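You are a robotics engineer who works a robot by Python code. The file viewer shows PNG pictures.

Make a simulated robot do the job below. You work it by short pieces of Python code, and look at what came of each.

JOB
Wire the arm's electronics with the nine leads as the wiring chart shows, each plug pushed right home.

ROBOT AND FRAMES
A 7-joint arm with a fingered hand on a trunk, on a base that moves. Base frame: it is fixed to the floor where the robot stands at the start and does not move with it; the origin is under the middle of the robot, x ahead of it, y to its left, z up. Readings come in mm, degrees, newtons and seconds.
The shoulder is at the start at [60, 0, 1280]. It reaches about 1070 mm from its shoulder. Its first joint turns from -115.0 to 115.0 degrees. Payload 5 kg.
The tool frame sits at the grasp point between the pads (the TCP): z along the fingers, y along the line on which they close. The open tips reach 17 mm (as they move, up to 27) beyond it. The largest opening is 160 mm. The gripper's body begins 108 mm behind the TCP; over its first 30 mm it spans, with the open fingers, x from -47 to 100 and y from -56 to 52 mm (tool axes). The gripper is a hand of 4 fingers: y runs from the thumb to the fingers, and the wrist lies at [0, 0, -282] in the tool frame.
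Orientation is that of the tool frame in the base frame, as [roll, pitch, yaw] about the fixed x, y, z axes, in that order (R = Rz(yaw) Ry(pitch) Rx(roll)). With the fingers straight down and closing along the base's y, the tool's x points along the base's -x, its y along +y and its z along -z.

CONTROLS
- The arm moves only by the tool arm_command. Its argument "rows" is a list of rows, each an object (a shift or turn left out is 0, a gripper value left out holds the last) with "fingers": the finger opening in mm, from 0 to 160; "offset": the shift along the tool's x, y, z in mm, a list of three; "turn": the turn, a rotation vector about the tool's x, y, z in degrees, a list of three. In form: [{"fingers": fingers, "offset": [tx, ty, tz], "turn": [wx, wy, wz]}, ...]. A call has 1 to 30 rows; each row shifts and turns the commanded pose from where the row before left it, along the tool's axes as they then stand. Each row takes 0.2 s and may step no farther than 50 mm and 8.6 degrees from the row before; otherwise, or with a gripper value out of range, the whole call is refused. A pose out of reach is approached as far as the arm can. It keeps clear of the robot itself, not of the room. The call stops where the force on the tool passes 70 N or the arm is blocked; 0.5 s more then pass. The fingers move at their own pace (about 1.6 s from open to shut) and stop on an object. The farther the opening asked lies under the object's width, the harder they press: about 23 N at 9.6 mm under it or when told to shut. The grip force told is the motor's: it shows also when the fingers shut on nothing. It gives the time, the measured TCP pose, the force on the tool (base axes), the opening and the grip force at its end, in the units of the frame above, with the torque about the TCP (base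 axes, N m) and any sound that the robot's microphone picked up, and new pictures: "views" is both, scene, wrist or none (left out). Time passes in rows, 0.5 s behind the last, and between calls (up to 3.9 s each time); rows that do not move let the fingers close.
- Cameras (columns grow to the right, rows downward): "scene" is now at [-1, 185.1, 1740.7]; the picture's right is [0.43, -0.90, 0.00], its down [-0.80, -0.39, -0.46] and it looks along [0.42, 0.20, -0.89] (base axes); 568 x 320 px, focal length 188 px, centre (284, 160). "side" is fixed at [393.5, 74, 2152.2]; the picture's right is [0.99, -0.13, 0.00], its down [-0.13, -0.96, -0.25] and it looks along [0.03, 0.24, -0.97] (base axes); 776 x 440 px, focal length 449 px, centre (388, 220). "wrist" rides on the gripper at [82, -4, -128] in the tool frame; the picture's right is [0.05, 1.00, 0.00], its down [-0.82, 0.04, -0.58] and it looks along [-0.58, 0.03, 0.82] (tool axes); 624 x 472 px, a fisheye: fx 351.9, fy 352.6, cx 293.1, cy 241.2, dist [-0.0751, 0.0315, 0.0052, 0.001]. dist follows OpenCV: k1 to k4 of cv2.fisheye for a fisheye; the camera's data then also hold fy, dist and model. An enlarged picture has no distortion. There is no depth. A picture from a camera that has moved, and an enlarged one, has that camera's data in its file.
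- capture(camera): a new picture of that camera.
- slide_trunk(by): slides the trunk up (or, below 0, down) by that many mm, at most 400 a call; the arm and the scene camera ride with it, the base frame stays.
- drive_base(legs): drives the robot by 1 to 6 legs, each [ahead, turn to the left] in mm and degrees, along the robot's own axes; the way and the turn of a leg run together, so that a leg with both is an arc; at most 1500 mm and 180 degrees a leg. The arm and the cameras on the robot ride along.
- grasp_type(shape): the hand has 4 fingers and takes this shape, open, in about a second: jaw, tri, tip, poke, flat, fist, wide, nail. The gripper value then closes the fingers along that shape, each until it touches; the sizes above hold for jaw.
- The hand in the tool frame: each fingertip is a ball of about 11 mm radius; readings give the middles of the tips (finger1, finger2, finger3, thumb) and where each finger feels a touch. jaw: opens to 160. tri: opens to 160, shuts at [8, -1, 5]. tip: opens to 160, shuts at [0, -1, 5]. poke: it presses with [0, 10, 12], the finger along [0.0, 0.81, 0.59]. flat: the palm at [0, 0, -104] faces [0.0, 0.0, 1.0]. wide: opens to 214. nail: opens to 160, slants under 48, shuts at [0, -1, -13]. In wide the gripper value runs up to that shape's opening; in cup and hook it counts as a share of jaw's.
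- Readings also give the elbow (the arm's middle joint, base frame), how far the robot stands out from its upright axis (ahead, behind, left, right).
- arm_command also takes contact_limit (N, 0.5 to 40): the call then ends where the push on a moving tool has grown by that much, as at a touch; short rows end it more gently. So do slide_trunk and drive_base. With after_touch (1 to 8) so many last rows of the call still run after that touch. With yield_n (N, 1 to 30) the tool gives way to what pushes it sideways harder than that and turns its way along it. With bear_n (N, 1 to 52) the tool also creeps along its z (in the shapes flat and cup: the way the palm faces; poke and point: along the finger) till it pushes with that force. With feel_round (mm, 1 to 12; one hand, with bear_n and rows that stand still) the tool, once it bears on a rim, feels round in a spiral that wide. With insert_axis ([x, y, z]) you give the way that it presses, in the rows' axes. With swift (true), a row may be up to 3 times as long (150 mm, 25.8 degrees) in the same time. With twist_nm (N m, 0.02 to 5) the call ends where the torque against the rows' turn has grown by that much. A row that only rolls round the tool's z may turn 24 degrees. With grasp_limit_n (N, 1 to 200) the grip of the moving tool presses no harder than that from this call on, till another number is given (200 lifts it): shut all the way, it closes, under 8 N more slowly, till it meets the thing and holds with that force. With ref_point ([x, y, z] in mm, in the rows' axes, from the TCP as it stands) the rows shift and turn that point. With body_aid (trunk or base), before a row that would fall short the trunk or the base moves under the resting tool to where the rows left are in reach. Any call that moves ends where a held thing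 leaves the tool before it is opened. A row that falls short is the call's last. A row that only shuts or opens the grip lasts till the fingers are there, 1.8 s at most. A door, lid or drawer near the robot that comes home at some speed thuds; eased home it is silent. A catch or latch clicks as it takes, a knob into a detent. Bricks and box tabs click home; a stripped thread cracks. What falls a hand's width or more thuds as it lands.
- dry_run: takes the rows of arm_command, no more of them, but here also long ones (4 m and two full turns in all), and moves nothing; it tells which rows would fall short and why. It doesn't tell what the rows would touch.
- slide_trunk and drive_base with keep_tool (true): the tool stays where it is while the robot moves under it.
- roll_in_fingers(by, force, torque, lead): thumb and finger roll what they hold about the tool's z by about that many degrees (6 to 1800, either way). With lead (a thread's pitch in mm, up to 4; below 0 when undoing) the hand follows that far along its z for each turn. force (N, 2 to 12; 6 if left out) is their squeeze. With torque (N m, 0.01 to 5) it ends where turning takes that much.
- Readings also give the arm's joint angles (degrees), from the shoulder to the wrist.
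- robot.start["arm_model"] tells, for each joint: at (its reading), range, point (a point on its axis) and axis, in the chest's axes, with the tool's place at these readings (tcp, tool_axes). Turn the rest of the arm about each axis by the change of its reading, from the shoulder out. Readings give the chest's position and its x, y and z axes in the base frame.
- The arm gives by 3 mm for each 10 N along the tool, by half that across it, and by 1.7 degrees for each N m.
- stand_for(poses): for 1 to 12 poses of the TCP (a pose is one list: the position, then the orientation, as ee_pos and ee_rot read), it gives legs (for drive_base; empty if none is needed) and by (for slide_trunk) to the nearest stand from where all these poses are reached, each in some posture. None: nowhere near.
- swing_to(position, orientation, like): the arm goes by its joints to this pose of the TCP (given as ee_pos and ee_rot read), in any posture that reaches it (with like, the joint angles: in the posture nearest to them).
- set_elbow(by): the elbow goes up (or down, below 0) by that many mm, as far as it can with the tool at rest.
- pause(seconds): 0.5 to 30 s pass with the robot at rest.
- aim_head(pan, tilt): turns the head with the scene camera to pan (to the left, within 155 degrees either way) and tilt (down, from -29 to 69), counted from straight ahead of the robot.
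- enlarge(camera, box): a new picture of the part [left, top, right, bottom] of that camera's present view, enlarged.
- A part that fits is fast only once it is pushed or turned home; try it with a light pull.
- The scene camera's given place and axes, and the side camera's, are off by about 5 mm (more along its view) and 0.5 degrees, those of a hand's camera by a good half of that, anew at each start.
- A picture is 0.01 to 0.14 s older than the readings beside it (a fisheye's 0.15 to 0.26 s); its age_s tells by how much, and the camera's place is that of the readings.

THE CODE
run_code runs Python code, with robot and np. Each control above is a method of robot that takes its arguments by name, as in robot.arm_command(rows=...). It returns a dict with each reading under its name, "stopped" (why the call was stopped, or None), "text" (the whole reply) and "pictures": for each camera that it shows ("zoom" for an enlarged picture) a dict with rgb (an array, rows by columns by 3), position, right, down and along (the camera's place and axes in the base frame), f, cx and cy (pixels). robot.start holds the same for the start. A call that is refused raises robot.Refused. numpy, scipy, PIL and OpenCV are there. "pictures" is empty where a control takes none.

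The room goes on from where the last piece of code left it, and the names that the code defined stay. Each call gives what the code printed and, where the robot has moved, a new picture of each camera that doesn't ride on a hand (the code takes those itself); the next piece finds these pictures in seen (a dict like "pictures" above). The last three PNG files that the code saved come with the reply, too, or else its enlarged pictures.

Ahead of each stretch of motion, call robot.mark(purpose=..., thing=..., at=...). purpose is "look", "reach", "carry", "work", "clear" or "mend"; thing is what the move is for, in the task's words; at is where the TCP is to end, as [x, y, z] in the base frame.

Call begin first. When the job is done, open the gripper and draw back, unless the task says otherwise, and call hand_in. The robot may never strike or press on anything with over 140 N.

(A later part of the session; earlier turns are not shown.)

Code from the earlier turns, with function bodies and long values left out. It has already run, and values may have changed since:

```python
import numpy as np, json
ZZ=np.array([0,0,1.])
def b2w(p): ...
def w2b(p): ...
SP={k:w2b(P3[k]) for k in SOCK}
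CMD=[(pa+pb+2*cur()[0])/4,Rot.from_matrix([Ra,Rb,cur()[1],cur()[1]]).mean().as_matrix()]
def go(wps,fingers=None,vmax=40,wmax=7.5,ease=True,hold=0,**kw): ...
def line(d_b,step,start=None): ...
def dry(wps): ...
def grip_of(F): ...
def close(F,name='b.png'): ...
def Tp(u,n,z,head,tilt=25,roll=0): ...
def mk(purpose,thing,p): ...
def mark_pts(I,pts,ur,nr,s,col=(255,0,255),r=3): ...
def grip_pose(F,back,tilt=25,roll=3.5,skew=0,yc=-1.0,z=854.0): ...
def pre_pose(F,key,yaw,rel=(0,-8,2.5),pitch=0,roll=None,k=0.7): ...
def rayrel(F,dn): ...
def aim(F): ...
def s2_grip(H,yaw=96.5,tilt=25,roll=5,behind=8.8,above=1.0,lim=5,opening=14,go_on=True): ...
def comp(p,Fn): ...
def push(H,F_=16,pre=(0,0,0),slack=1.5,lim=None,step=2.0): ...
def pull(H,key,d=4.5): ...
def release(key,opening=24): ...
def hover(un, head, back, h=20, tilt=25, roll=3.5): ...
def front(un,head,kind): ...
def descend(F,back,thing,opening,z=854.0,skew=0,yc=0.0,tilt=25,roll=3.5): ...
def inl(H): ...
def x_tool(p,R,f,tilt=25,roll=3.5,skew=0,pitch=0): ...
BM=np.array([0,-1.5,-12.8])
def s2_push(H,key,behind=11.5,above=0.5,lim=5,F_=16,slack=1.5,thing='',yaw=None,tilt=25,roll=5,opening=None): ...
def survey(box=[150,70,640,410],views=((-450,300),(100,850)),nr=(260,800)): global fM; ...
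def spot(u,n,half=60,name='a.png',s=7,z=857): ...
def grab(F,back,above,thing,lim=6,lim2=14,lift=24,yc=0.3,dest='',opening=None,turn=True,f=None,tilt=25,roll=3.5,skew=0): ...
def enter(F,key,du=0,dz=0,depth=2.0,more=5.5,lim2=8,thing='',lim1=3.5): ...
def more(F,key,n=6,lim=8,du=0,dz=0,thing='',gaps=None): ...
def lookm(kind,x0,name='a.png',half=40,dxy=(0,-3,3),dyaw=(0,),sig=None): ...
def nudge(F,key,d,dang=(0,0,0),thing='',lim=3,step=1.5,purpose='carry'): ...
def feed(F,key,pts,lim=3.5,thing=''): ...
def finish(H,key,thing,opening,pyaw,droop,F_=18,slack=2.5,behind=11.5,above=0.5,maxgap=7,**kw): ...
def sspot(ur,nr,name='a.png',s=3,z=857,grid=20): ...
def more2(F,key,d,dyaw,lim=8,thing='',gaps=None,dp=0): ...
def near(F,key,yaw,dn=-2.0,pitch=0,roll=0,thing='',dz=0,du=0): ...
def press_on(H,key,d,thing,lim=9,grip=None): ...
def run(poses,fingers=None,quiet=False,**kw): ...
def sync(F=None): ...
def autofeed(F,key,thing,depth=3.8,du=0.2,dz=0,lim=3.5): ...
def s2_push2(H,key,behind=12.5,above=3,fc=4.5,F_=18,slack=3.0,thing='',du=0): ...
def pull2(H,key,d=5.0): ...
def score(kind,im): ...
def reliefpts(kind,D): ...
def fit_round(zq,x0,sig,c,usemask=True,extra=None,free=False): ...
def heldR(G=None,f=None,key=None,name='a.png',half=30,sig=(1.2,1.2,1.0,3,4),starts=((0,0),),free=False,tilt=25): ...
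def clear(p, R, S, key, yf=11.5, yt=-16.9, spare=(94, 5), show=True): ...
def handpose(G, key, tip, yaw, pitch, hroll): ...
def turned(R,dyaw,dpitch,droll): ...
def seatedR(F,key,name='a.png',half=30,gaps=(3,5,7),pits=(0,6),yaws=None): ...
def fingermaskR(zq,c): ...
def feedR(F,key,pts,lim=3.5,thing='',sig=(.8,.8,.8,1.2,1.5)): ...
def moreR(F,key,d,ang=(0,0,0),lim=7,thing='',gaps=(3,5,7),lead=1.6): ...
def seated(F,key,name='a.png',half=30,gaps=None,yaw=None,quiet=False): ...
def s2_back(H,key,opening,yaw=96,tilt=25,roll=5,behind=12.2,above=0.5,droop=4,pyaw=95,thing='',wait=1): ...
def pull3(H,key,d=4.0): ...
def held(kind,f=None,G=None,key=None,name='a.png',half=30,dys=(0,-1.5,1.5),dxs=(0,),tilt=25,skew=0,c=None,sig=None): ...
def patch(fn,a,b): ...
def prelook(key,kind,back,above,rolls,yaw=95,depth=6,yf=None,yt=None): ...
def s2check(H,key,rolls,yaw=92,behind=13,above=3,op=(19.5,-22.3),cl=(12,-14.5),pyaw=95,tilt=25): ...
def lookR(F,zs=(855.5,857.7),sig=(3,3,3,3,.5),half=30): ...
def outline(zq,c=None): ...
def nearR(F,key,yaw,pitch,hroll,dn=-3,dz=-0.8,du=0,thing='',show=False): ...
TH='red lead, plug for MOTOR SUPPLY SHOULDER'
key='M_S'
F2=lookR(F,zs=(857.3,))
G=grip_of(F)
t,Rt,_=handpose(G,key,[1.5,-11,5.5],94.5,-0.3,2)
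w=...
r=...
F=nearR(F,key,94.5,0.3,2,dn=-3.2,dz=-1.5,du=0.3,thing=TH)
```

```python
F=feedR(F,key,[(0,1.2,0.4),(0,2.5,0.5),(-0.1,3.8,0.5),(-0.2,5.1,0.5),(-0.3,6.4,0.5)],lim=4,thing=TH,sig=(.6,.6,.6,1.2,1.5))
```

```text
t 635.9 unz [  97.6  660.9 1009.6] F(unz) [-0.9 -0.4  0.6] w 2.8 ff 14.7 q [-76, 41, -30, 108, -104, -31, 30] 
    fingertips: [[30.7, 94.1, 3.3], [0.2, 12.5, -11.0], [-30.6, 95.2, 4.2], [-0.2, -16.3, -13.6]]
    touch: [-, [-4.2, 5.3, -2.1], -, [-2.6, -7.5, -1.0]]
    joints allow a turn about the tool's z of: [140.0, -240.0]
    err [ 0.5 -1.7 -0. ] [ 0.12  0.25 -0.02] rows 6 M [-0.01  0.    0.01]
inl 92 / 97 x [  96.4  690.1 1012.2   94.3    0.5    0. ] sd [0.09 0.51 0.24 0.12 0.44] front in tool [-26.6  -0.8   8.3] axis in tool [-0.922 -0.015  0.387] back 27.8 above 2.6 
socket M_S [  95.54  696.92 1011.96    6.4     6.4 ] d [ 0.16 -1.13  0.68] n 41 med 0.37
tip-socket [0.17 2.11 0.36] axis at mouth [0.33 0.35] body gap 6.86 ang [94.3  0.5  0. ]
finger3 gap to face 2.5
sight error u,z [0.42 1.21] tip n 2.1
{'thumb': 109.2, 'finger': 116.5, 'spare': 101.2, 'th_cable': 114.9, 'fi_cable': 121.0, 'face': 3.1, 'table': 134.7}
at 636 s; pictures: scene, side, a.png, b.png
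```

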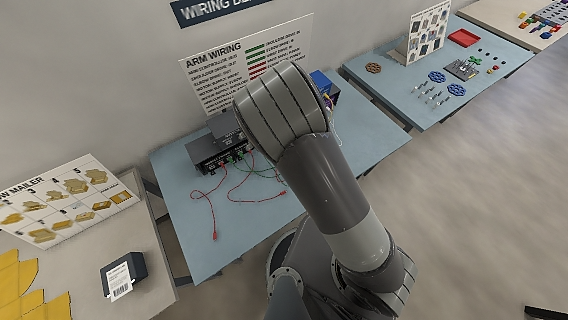

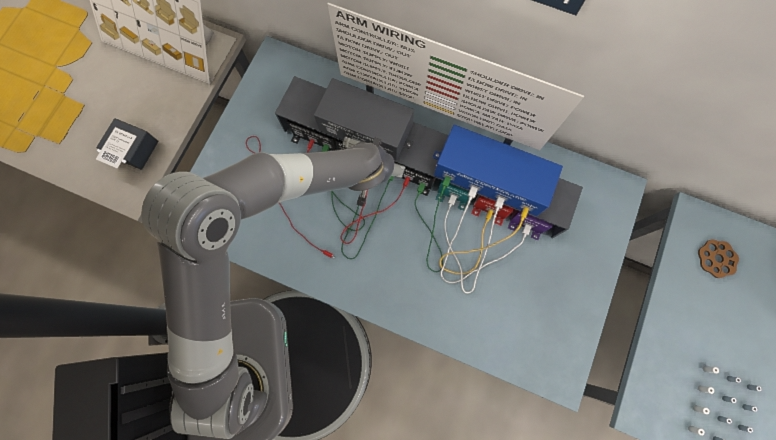

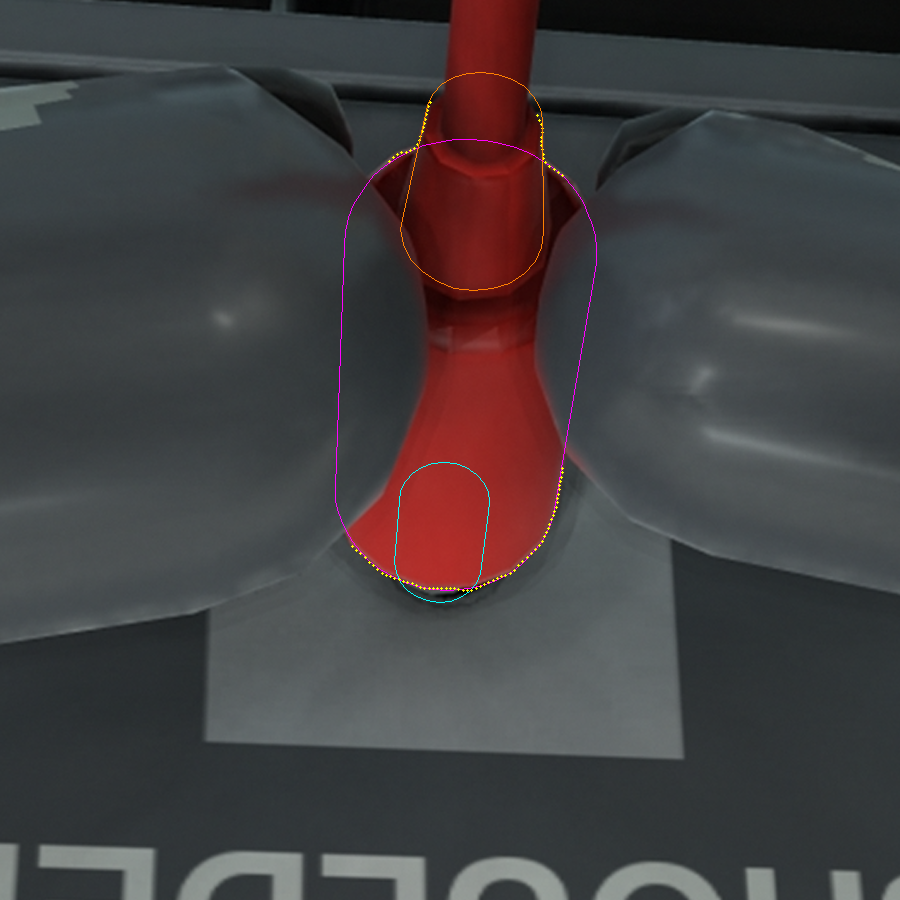

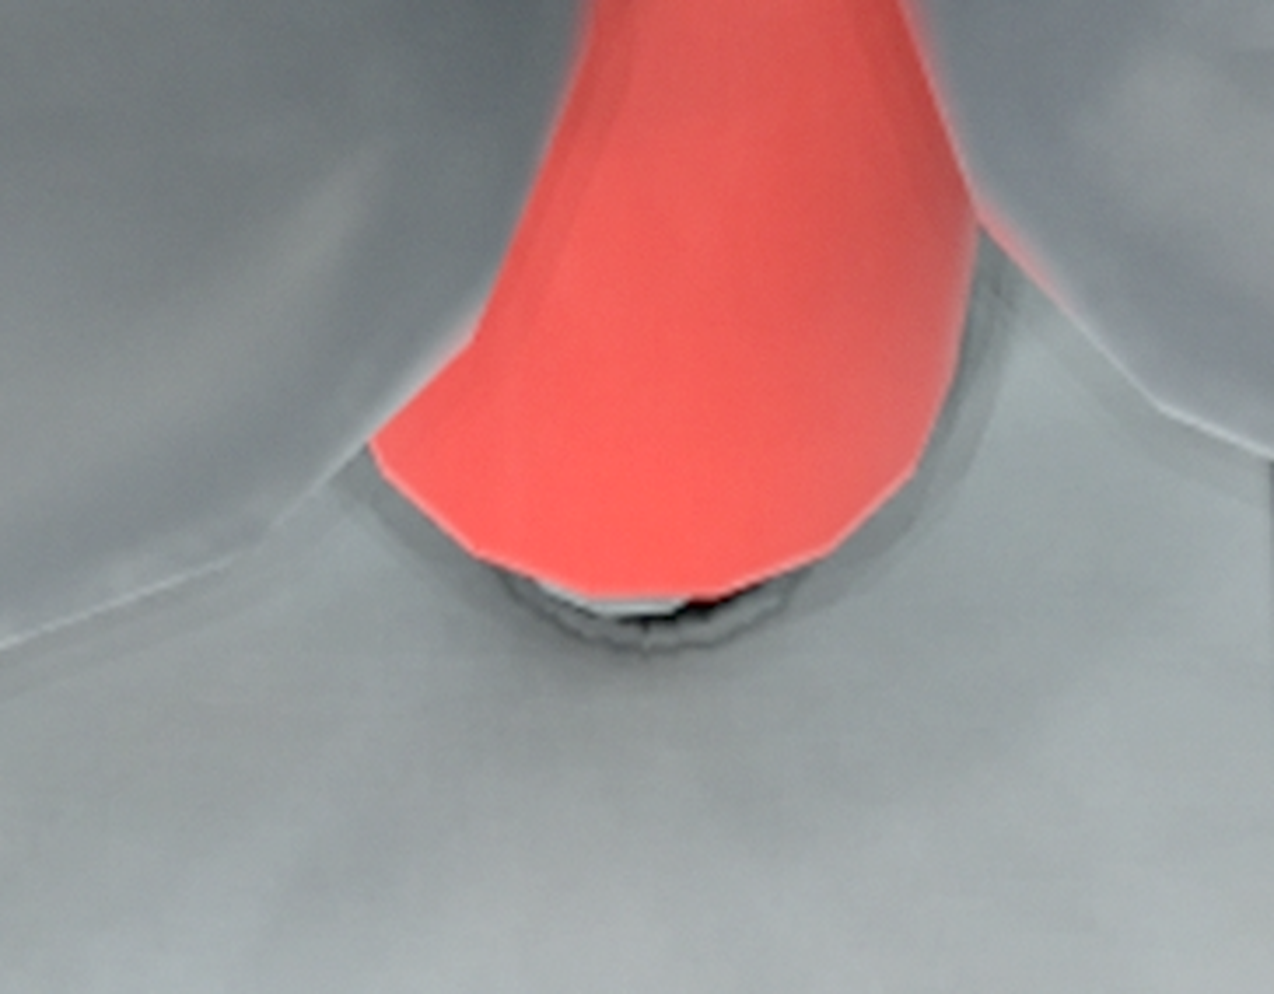

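```python
H=moreR(F,key,(-2.3,7.6,-0.4),(1.6,0,0),lim=10.5,thing=TH)
```

```text
t 637.8 unz [  98.3  666.9 1010.3] F(unz) [ 1.9 -8.2  0.5] w 2.7 ff 14.8 q [-76, 42, -30, 106, -106, -32, 32] 
    fingertips: [[30.7, 94.1, 3.3], [0.2, 12.5, -11.0], [-30.6, 95.2, 4.2], [0.7, -16.4, -14.4]]
    touch: [-, [-0.3, 4.9, -2.9], -, [-2.7, -6.4, -1.6]]
    joints allow a turn about the tool's z of: [140.0, -240.0]
    err [ 3.5 -3.4  1.1] [-0.26 -0.06 -0.34] rows 8 M [ 0.01 -0.03 -0.08]
inl 86 / 87 sd [0.07 0.4  0.18 0.13 0.39] front in tool [-24.5  -1.6   7.7] rear in tool [ 0.7  0.  -4.6]
tip-socket [-0.26  4.94 -0.3 ] axis at mouth [ 0.04 -0.02] body gap 4.03 ang [93.5 -3.2  0. ]
finger3 gap to face -0.2
{'thumb': 109.1, 'finger': 116.5, 'spare': 100.5, 'th_cable': 115.8, 'fi_cable': 121.3, 'face': 0.4, 'table': 135.0}
at 638 s; pictures: scene, side, a.png, b.png
```

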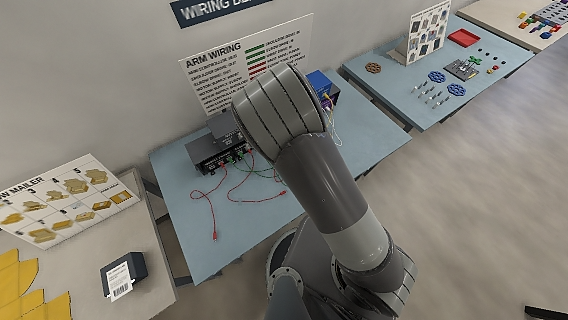

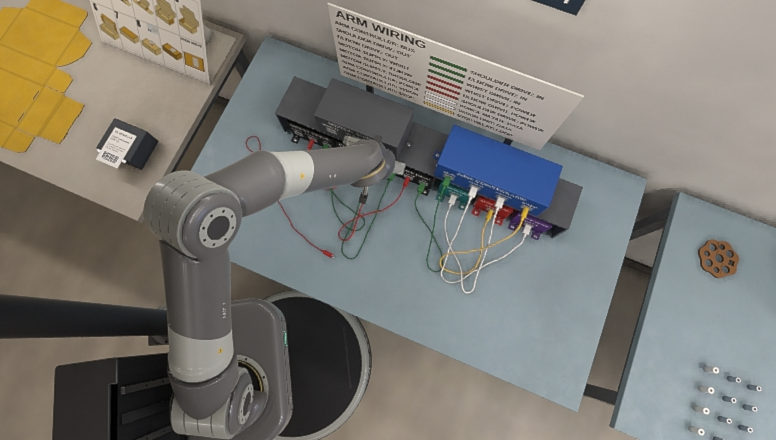

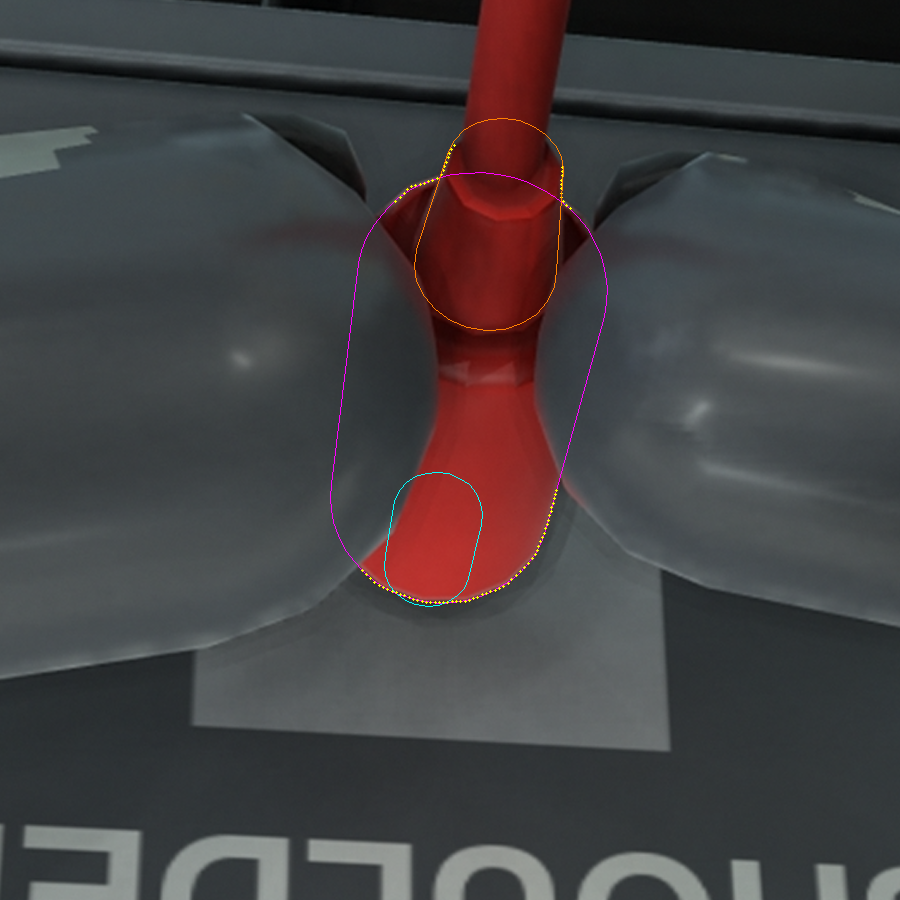

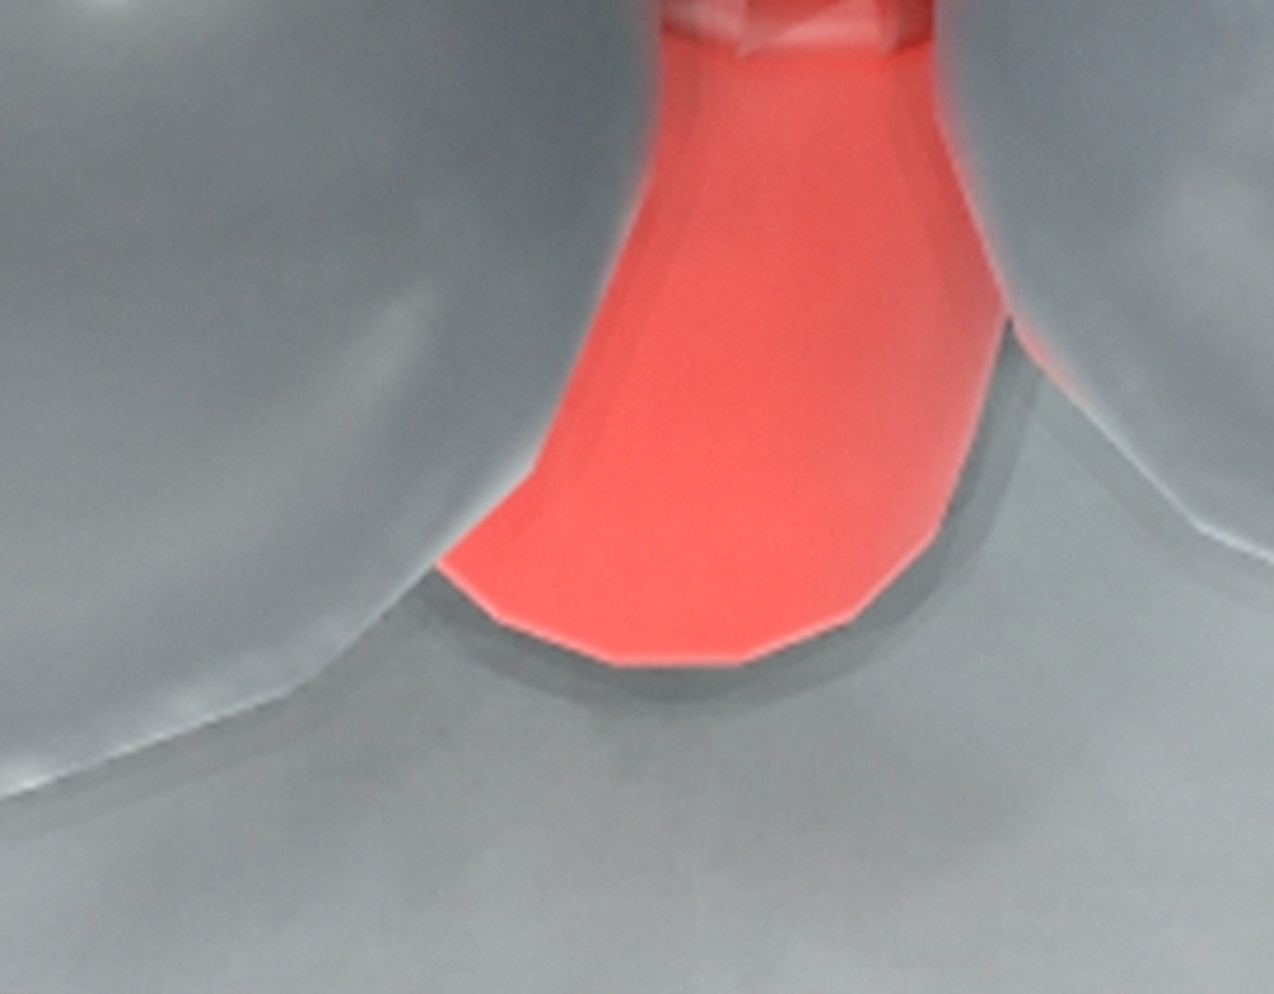

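```python
H=moreR(H,key,(-0.6,1.5,-1.5),(0.6,0,0),lim=8,thing=TH)
```

```text
t 638.7 unz [  97.4  667.4 1007.6] F(unz) [ 2.9 -7.7  0.8] w 2.6 ff 15.4 q [-76, 42, -30, 106, -106, -32, 31] 
    fingertips: [[30.7, 94.1, 3.3], [0.2, 12.5, -11.0], [-30.6, 95.2, 4.2], [0.7, -16.4, -14.4]]
    touch: [-, [0.0, 4.9, -2.4], -, [-4.1, -7.0, -1.7]]
    joints allow a turn about the tool's z of: [140.0, -240.0]
    err [ 3.3 -4.4 -0.1] [-0.14 -0.23 -0.42] rows 3 M [ 0.05 -0.03 -0.08]
inl 93 / 95 sd [0.07 0.37 0.16 0.12 0.41] front in tool [-24.9  -1.5   8.1] rear in tool [ 0.9  0.2 -2.8]
tip-socket [-0.11  5.03 -0.05] axis at mouth [ 0.2  -0.04] body gap 3.95 ang [93.5 -0.1  0. ]
finger3 gap to face 1.0
{'thumb': 108.7, 'finger': 116.4, 'spare': 100.5, 'th_cable': 115.4, 'fi_cable': 121.2, 'face': 1.6, 'table': 134.6}
at 639 s; pictures: scene, side, a.png, b.png
```

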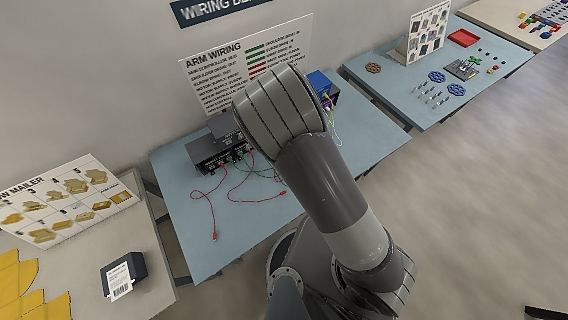

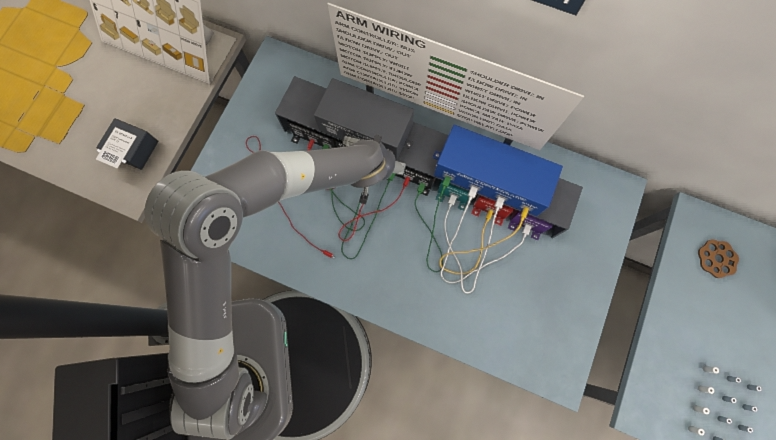

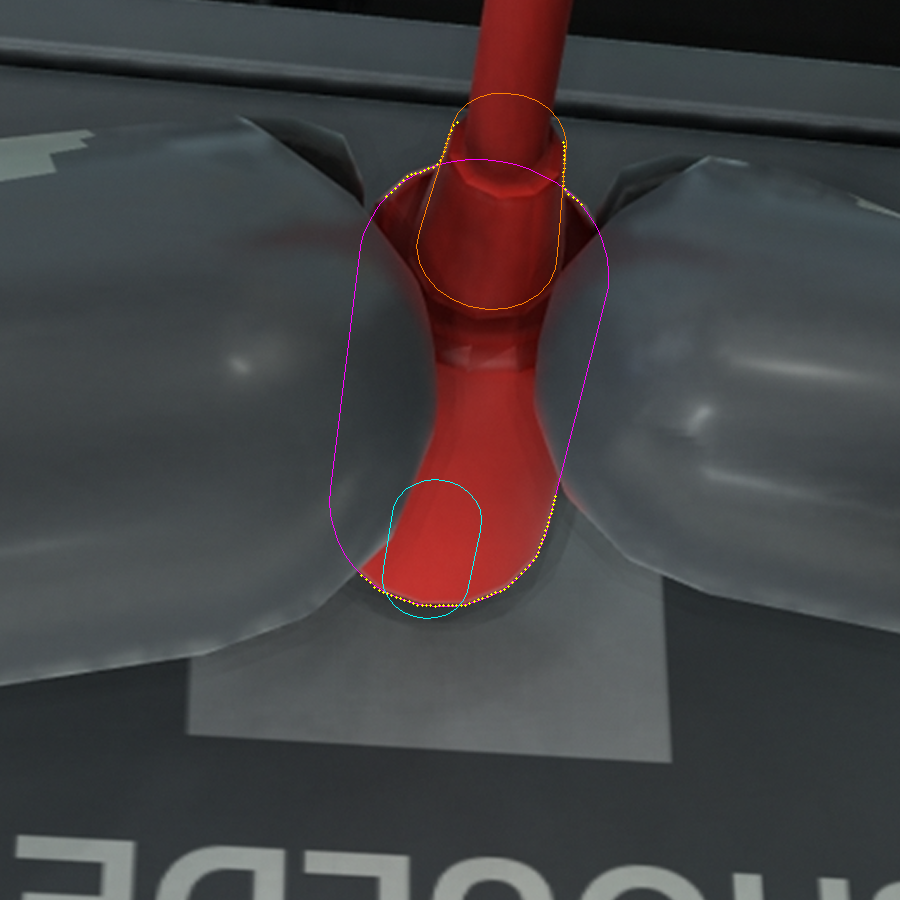

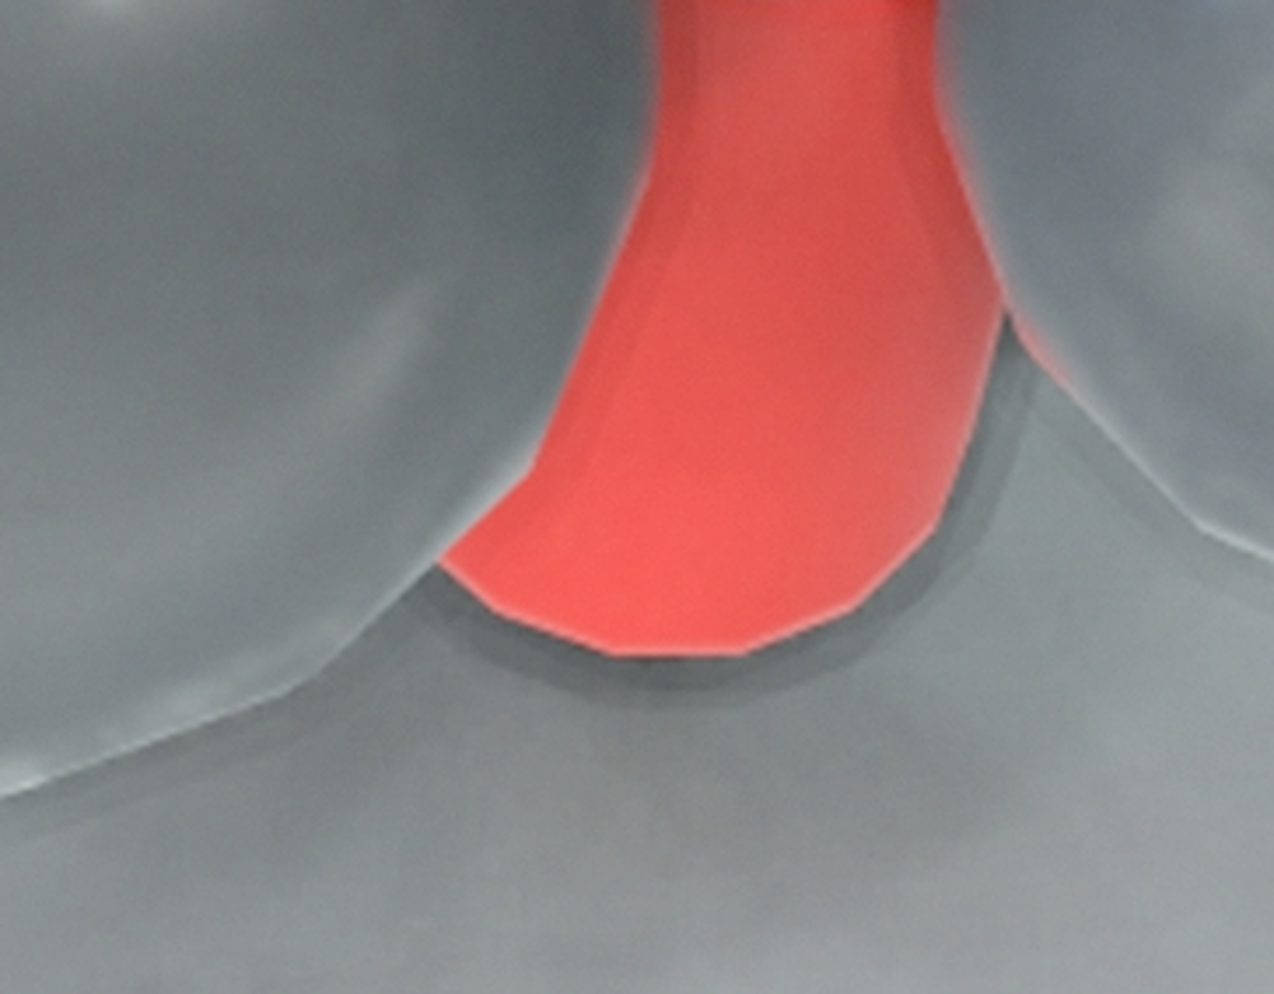

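```python
CMD_shift=None
H=s2_back(H,key,11.5,yaw=92.5,roll=2,pyaw=93.5,droop=2,behind=12,above=4.5,thing=TH,wait=2)
```

```text
back by [-1.4 -8.5 -6.4]
t 640.6 unz [  91.9  660.2 1001.7] F(unz) [-0.1 -1.1 -1.3] w 11.4 ff 0.0 q [-76, 41, -28, 110, -101, -26, 26] 
    mean force: [0.03, 0.27, 0.11]
    fingertips: [[29.8, 121.0, -12.9], [0.3, 17.1, -11.4], [-29.5, 126.0, -15.6], [-0.5, -18.7, -13.5]]
    joints allow a turn about the tool's z of: [150.0, -240.0]
    err [-0.8 -0.4  0.4] [-0.08 -0.19  0.07] rows 7 M [0.03 0.02 0.02]
inl 163 / 164 sd [0.04 0.36 0.13 0.1  0.35] front in tool [-32.6  -3.6   3.7] rear in tool [-6.7 -3.2 -7.1]
tip-socket [-0.07  4.04  0.19] axis at mouth [0.04 0.04] body gap 4.95 ang [91.6  2.1  0. ]
finger3 gap to face 10.8
at 641 s; pictures: scene, side, a.png, b.png
```

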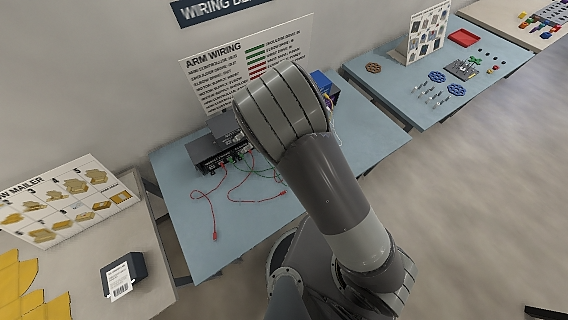

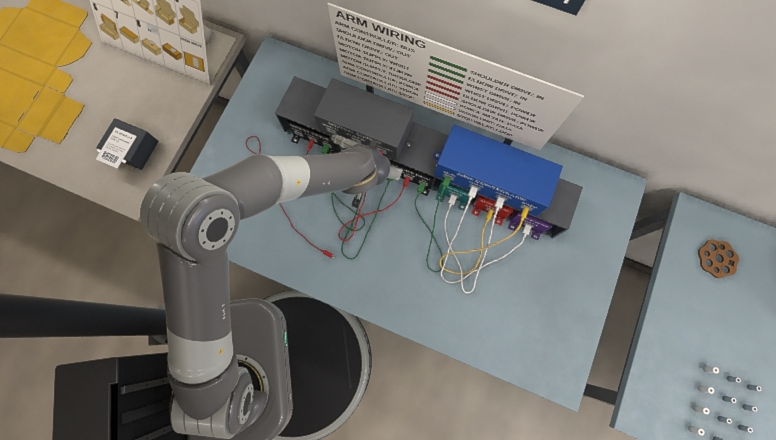

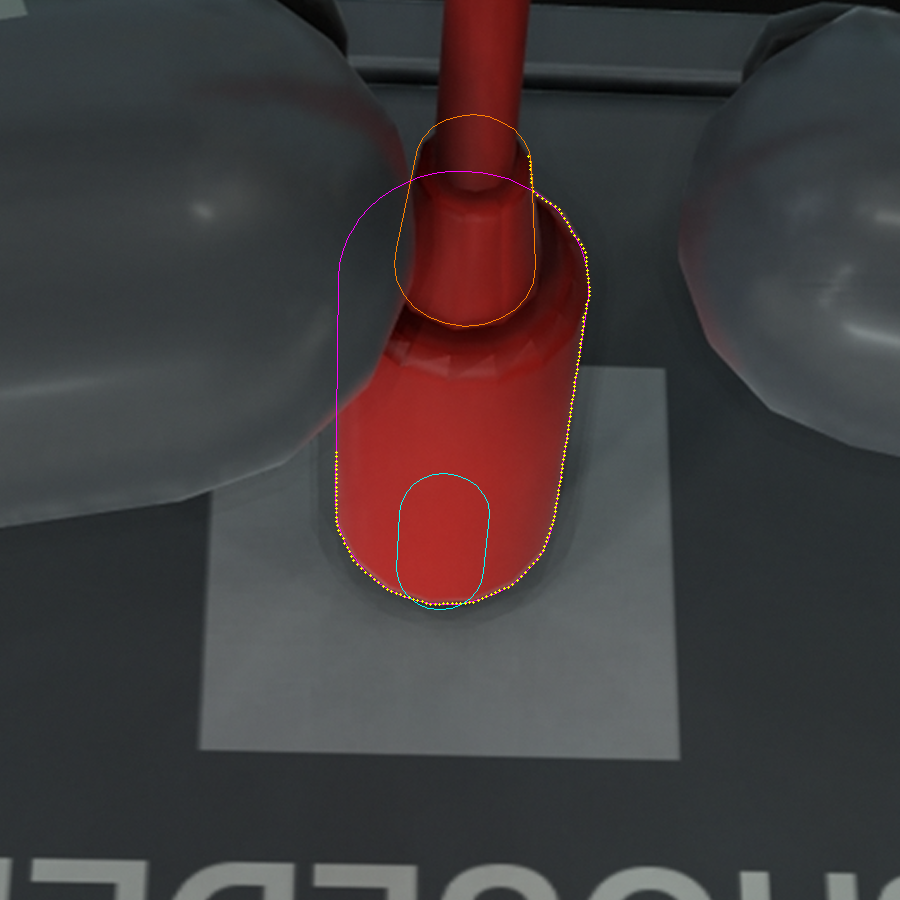

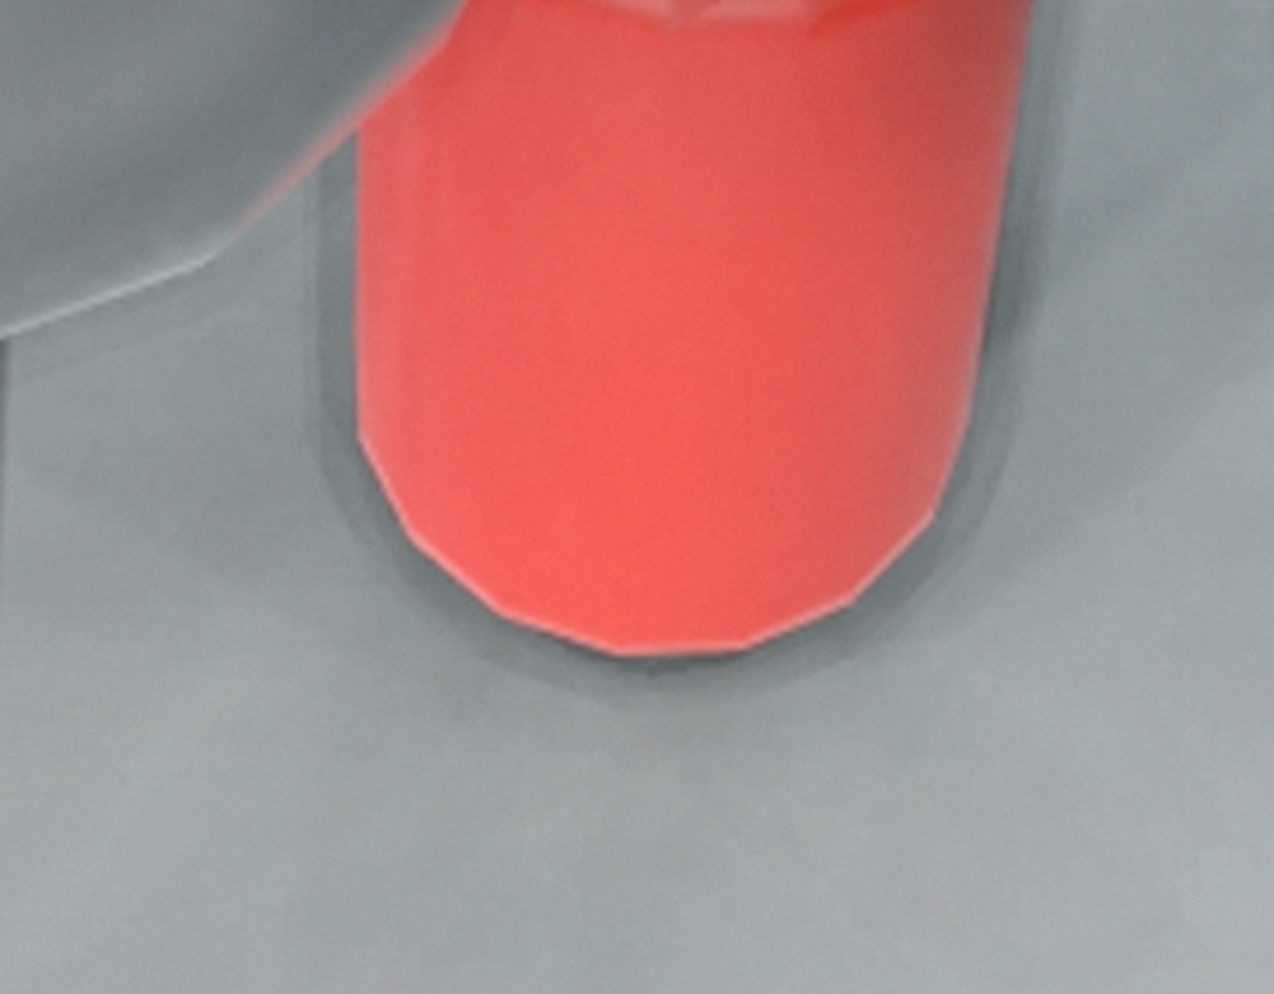

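```python
def s2_push3(H,key,behind=11.5,above=3.3,fc=3.5,F_=18,slack=3.2,thing='',du=0.8):
    p,R=H['tcp']; b=H['P']-H['R'][:,0]*(H['D']['L']+behind); gap=H['S'][1]-w2b(H['P'])[1]
    sh=b+ZZ*above-R@BM-p; a=w2b(b)-H['S']; d=np.array([-a[0]+0.008*(-a[1])+du,0,-a[2]+.2]); print('shift',w2b(sh).round(1),'straighten',d.round(1),'gap %.1f'%gap)
    mk('work',thing+', pressed home',CMD[0]+sh+b2w(d+[0,gap+slack,0]))
    q=(CMD[0]+sh,CMD[1]); r=run([q,q,q],fingers=[None,fc,fc] if False else [OPEN,fc,fc],quiet=True); print('closed',r['gripper_width'],r['finger_force'],r['fingertips'],r.get('touch'))
    c=comp(CMD[0],F_); ps=line(d+[0,slack*.7,0],2.2); ps+=line([0,slack*.3,0]+c*.45,2,start=ps[-1]); ps+=line([0,gap,0]+c*.55,2,start=ps[-1]); ps+=[ps[-1]]
    r=run(ps,contact_limit=F_+3)
    G=seated(H,key,yaw=90.5,gaps=(0.3,2.5,5)); close(G); G['snap']='snap' in r['text']; return G
OPEN=11.5
H=s2_push3(H,key,thing=TH,du=0.4)
print(H['snap'])
if H['snap']: H=pull3(H,key,d=6.5)
```

```text
shift [ 1.5 -2.9  0.5] straighten [-0.5  0.   1.8] gap 4.9
closed 4.0 0.0 [[29.6, 123.8, -13.9], [0.2, 11.5, -11.7], [-30.8, 122.7, -12.7], [0.4, -15.1, -14.2]] None
t 644.1 unz [  94.5  664.6 1002.9] F(unz) [  2.3 -12.6   0.6] w 4.3 ff 0.0 q [-76, 41, -29, 108, -102, -27, 29] 
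    fingertips: [[30.5, 125.0, -15.1], [0.2, 11.5, -11.7], [-29.8, 125.4, -15.2], [0.5, -13.9, -14.0]]
    touch: [-, -, -, [-7.2, -6.4, -1.7]]
    joints allow a turn about the tool's z of: [140.0, -240.0]
    heard: snap
    err [ 1.1 -6.2 -1.6] [-0.28 -0.2  -0.13] rows 9 M [ 0.07 -0.03 -0.11]
inl 87 / 87 sd [0.06 0.65 0.12 1.14 4.03] front in tool [-32.2  -1.5   5.4] rear in tool [-6.   0.2 -4.3]
tip-socket [0.11 8.45 0.63] axis at mouth [-0.05  0.03] body gap 0.53 ang [88.9  4.   0. ]
finger3 gap to face 5.7
True
t 645.7 unz [  94.8  658.9 1006. ] F(unz) [ 0.1 -0.   1.2] w 0.0 ff 3.3 q [-76, 40, -28, 110, -101, -26, 27] 
    mean force: [0.09, 0.03, 0.68]
    fingertips: [[30.8, 108.8, -3.1], [-1.2, 9.1, -11.7], [-29.9, 110.3, -3.8], [0.2, -13.0, -13.7]]
    touch: [-, [-2.2, 1.1, -6.4], -, [-2.4, -3.2, -6.7]]
    joints allow a turn about the tool's z of: [140.0, -240.0]
    err [ 1.  -1.4  1.5] [-0.08 -0.19  0.07] rows 7 M [0.01 0.03 0.02]
inl 76 / 77 sd [0.06 0.67 0.13 1.28 4.1 ] front in tool [-35.5  -2.5   9.5] rear in tool [-9.4 -0.7 -0.6]
tip-socket [0.14 8.47 0.56] axis at mouth [-0.04  0.03] body gap 0.51 ang [88.8  3.5  0. ]
finger3 gap to face 5.3
at 646 s; pictures: scene, side, b.png, a.png
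```

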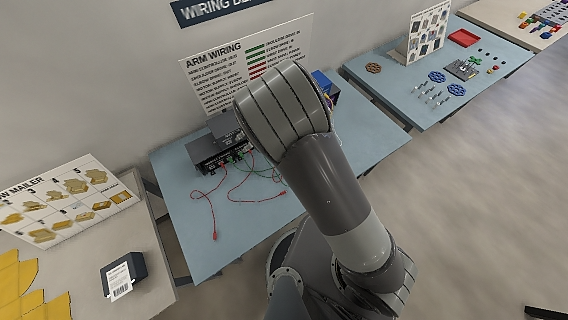

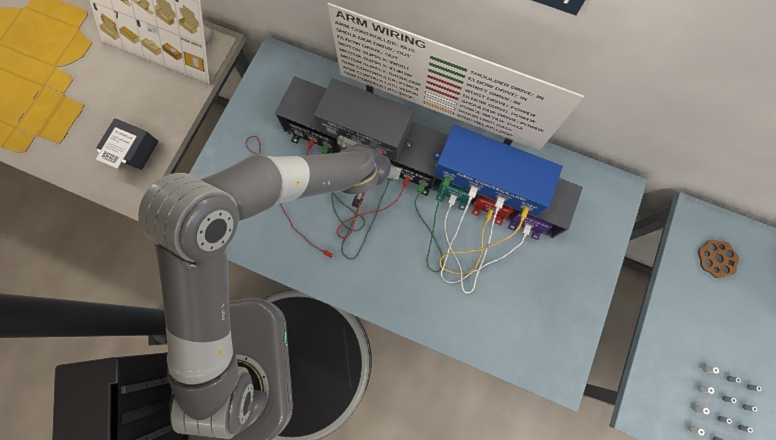

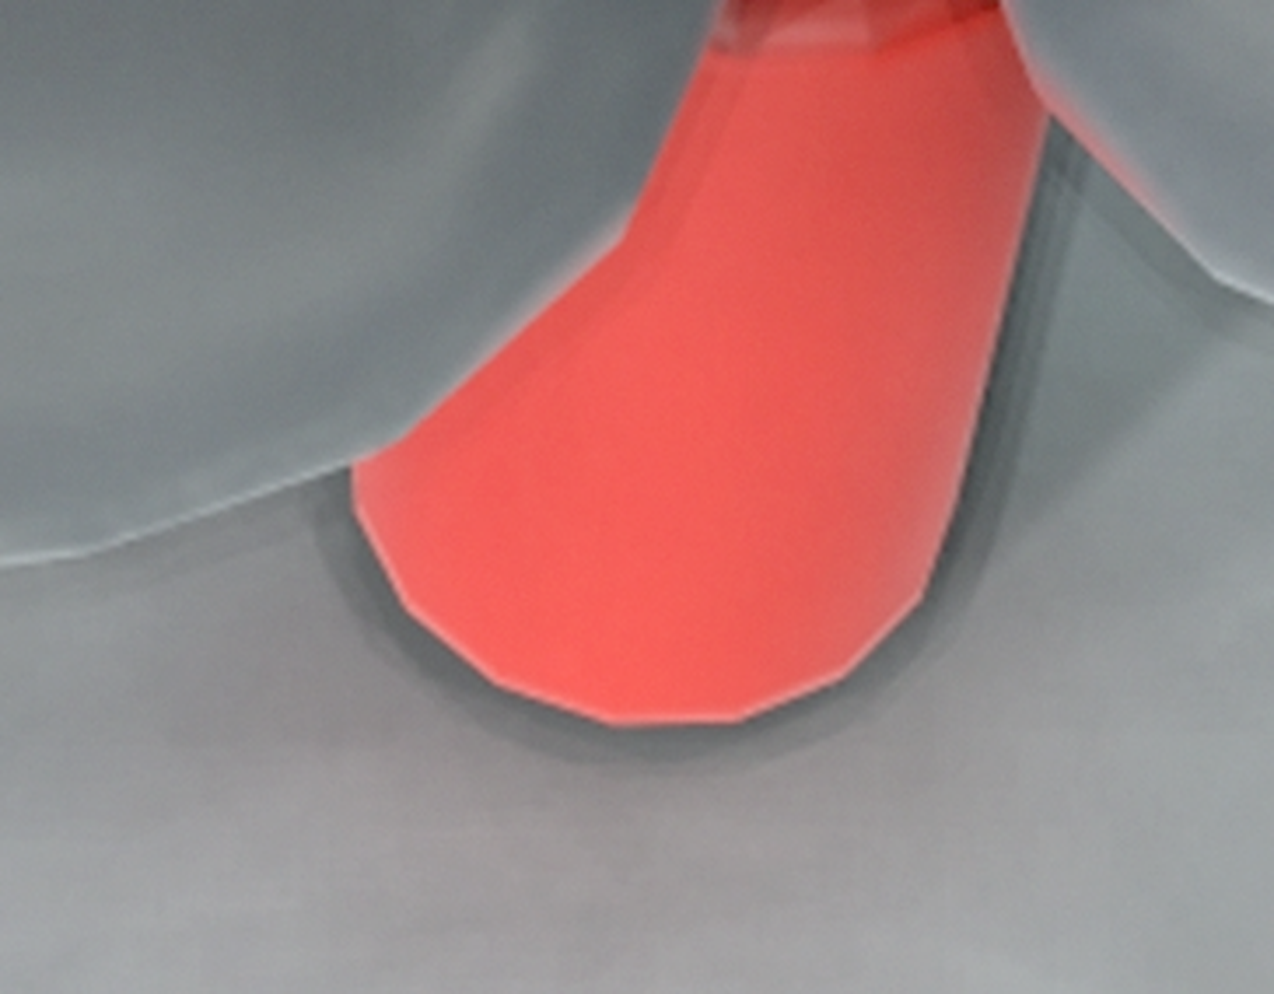

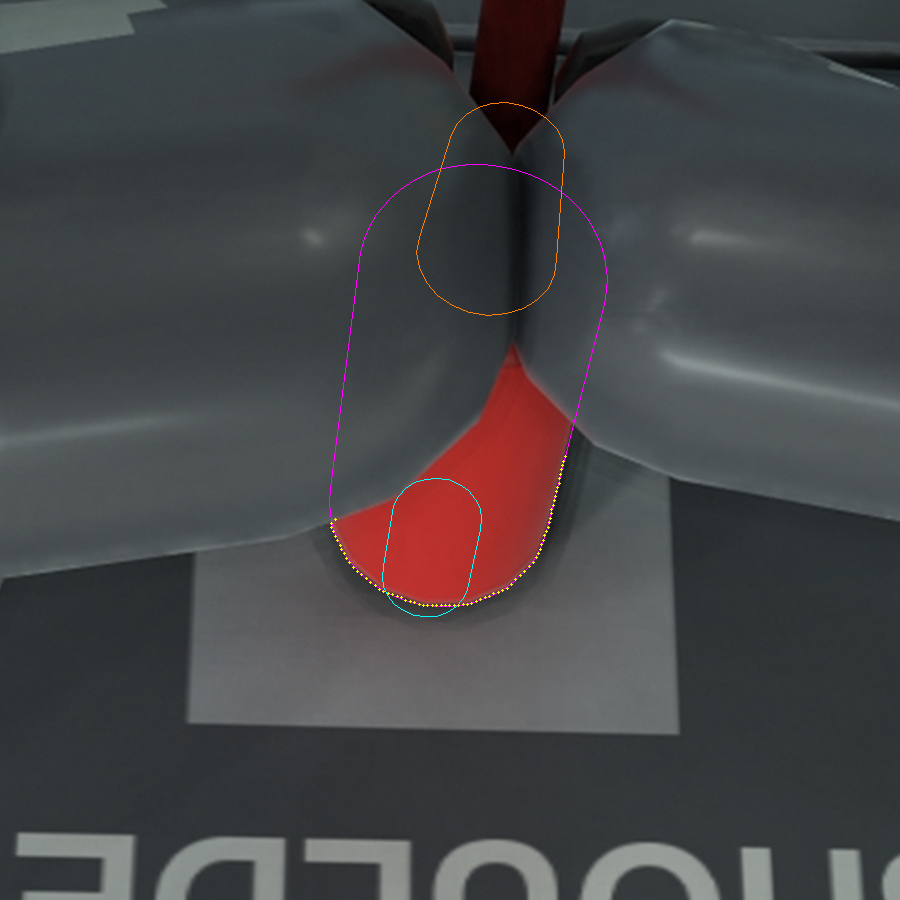

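```python
p0,R0=CMD; q=(p0+b2w([0,0.5,-2.2]),R0); mk('work',TH+', pressed home',p0+b2w([-.8,13.8,-1.5]))
r=run([q,q],fingers=3.8,grasp_limit_n=200,quiet=True); print(r['gripper_width'],r['fingertips'])
ps=line([-.8,13.3,0.7],2.0); r=run(ps+[ps[-1]],contact_limit=21)
H=seated(H,key,yaw=90,gaps=(0.3,2.5)); close(H)
```

```text
3.0 [[29.9, 115.7, -6.3], [0.5, 10.5, -11.9], [-30.3, 113.9, -6.5], [-0.1, -14.2, -13.8]]
t 648.5 unz [  96.2  663.6 1002.6] F(unz) [  3.  -20.3   1.8] w 5.0 ff 0.0 q [-76, 42, -29, 108, -102, -27, 29] 
    fingertips: [[29.9, 125.0, -14.9], [0.5, 12.8, -12.1], [-29.9, 124.6, -15.0], [0.0, -13.9, -14.7]]
    touch: [-, -, -, [-7.1, -5.1, -2.8]]
    joints allow a turn about the tool's z of: [140.0, -240.0]
    err [  3.2 -10.6  -0.4] [-0.18 -0.28 -0.08] rows 8 M [ 0.1   0.   -0.15]
inl 94 / 94 sd [0.05 0.7  0.13 1.06 4.44] front in tool [-32.3  -0.1   4.6] rear in tool [-6.4  0.7 -5.9]
tip-socket [-0.06  8.65  0.42] axis at mouth [0.05 0.03] body gap 0.34 ang [90.8  2.6  0. ]
finger3 gap to face 4.9
at 649 s; pictures: scene, side, a.png, b.png
```

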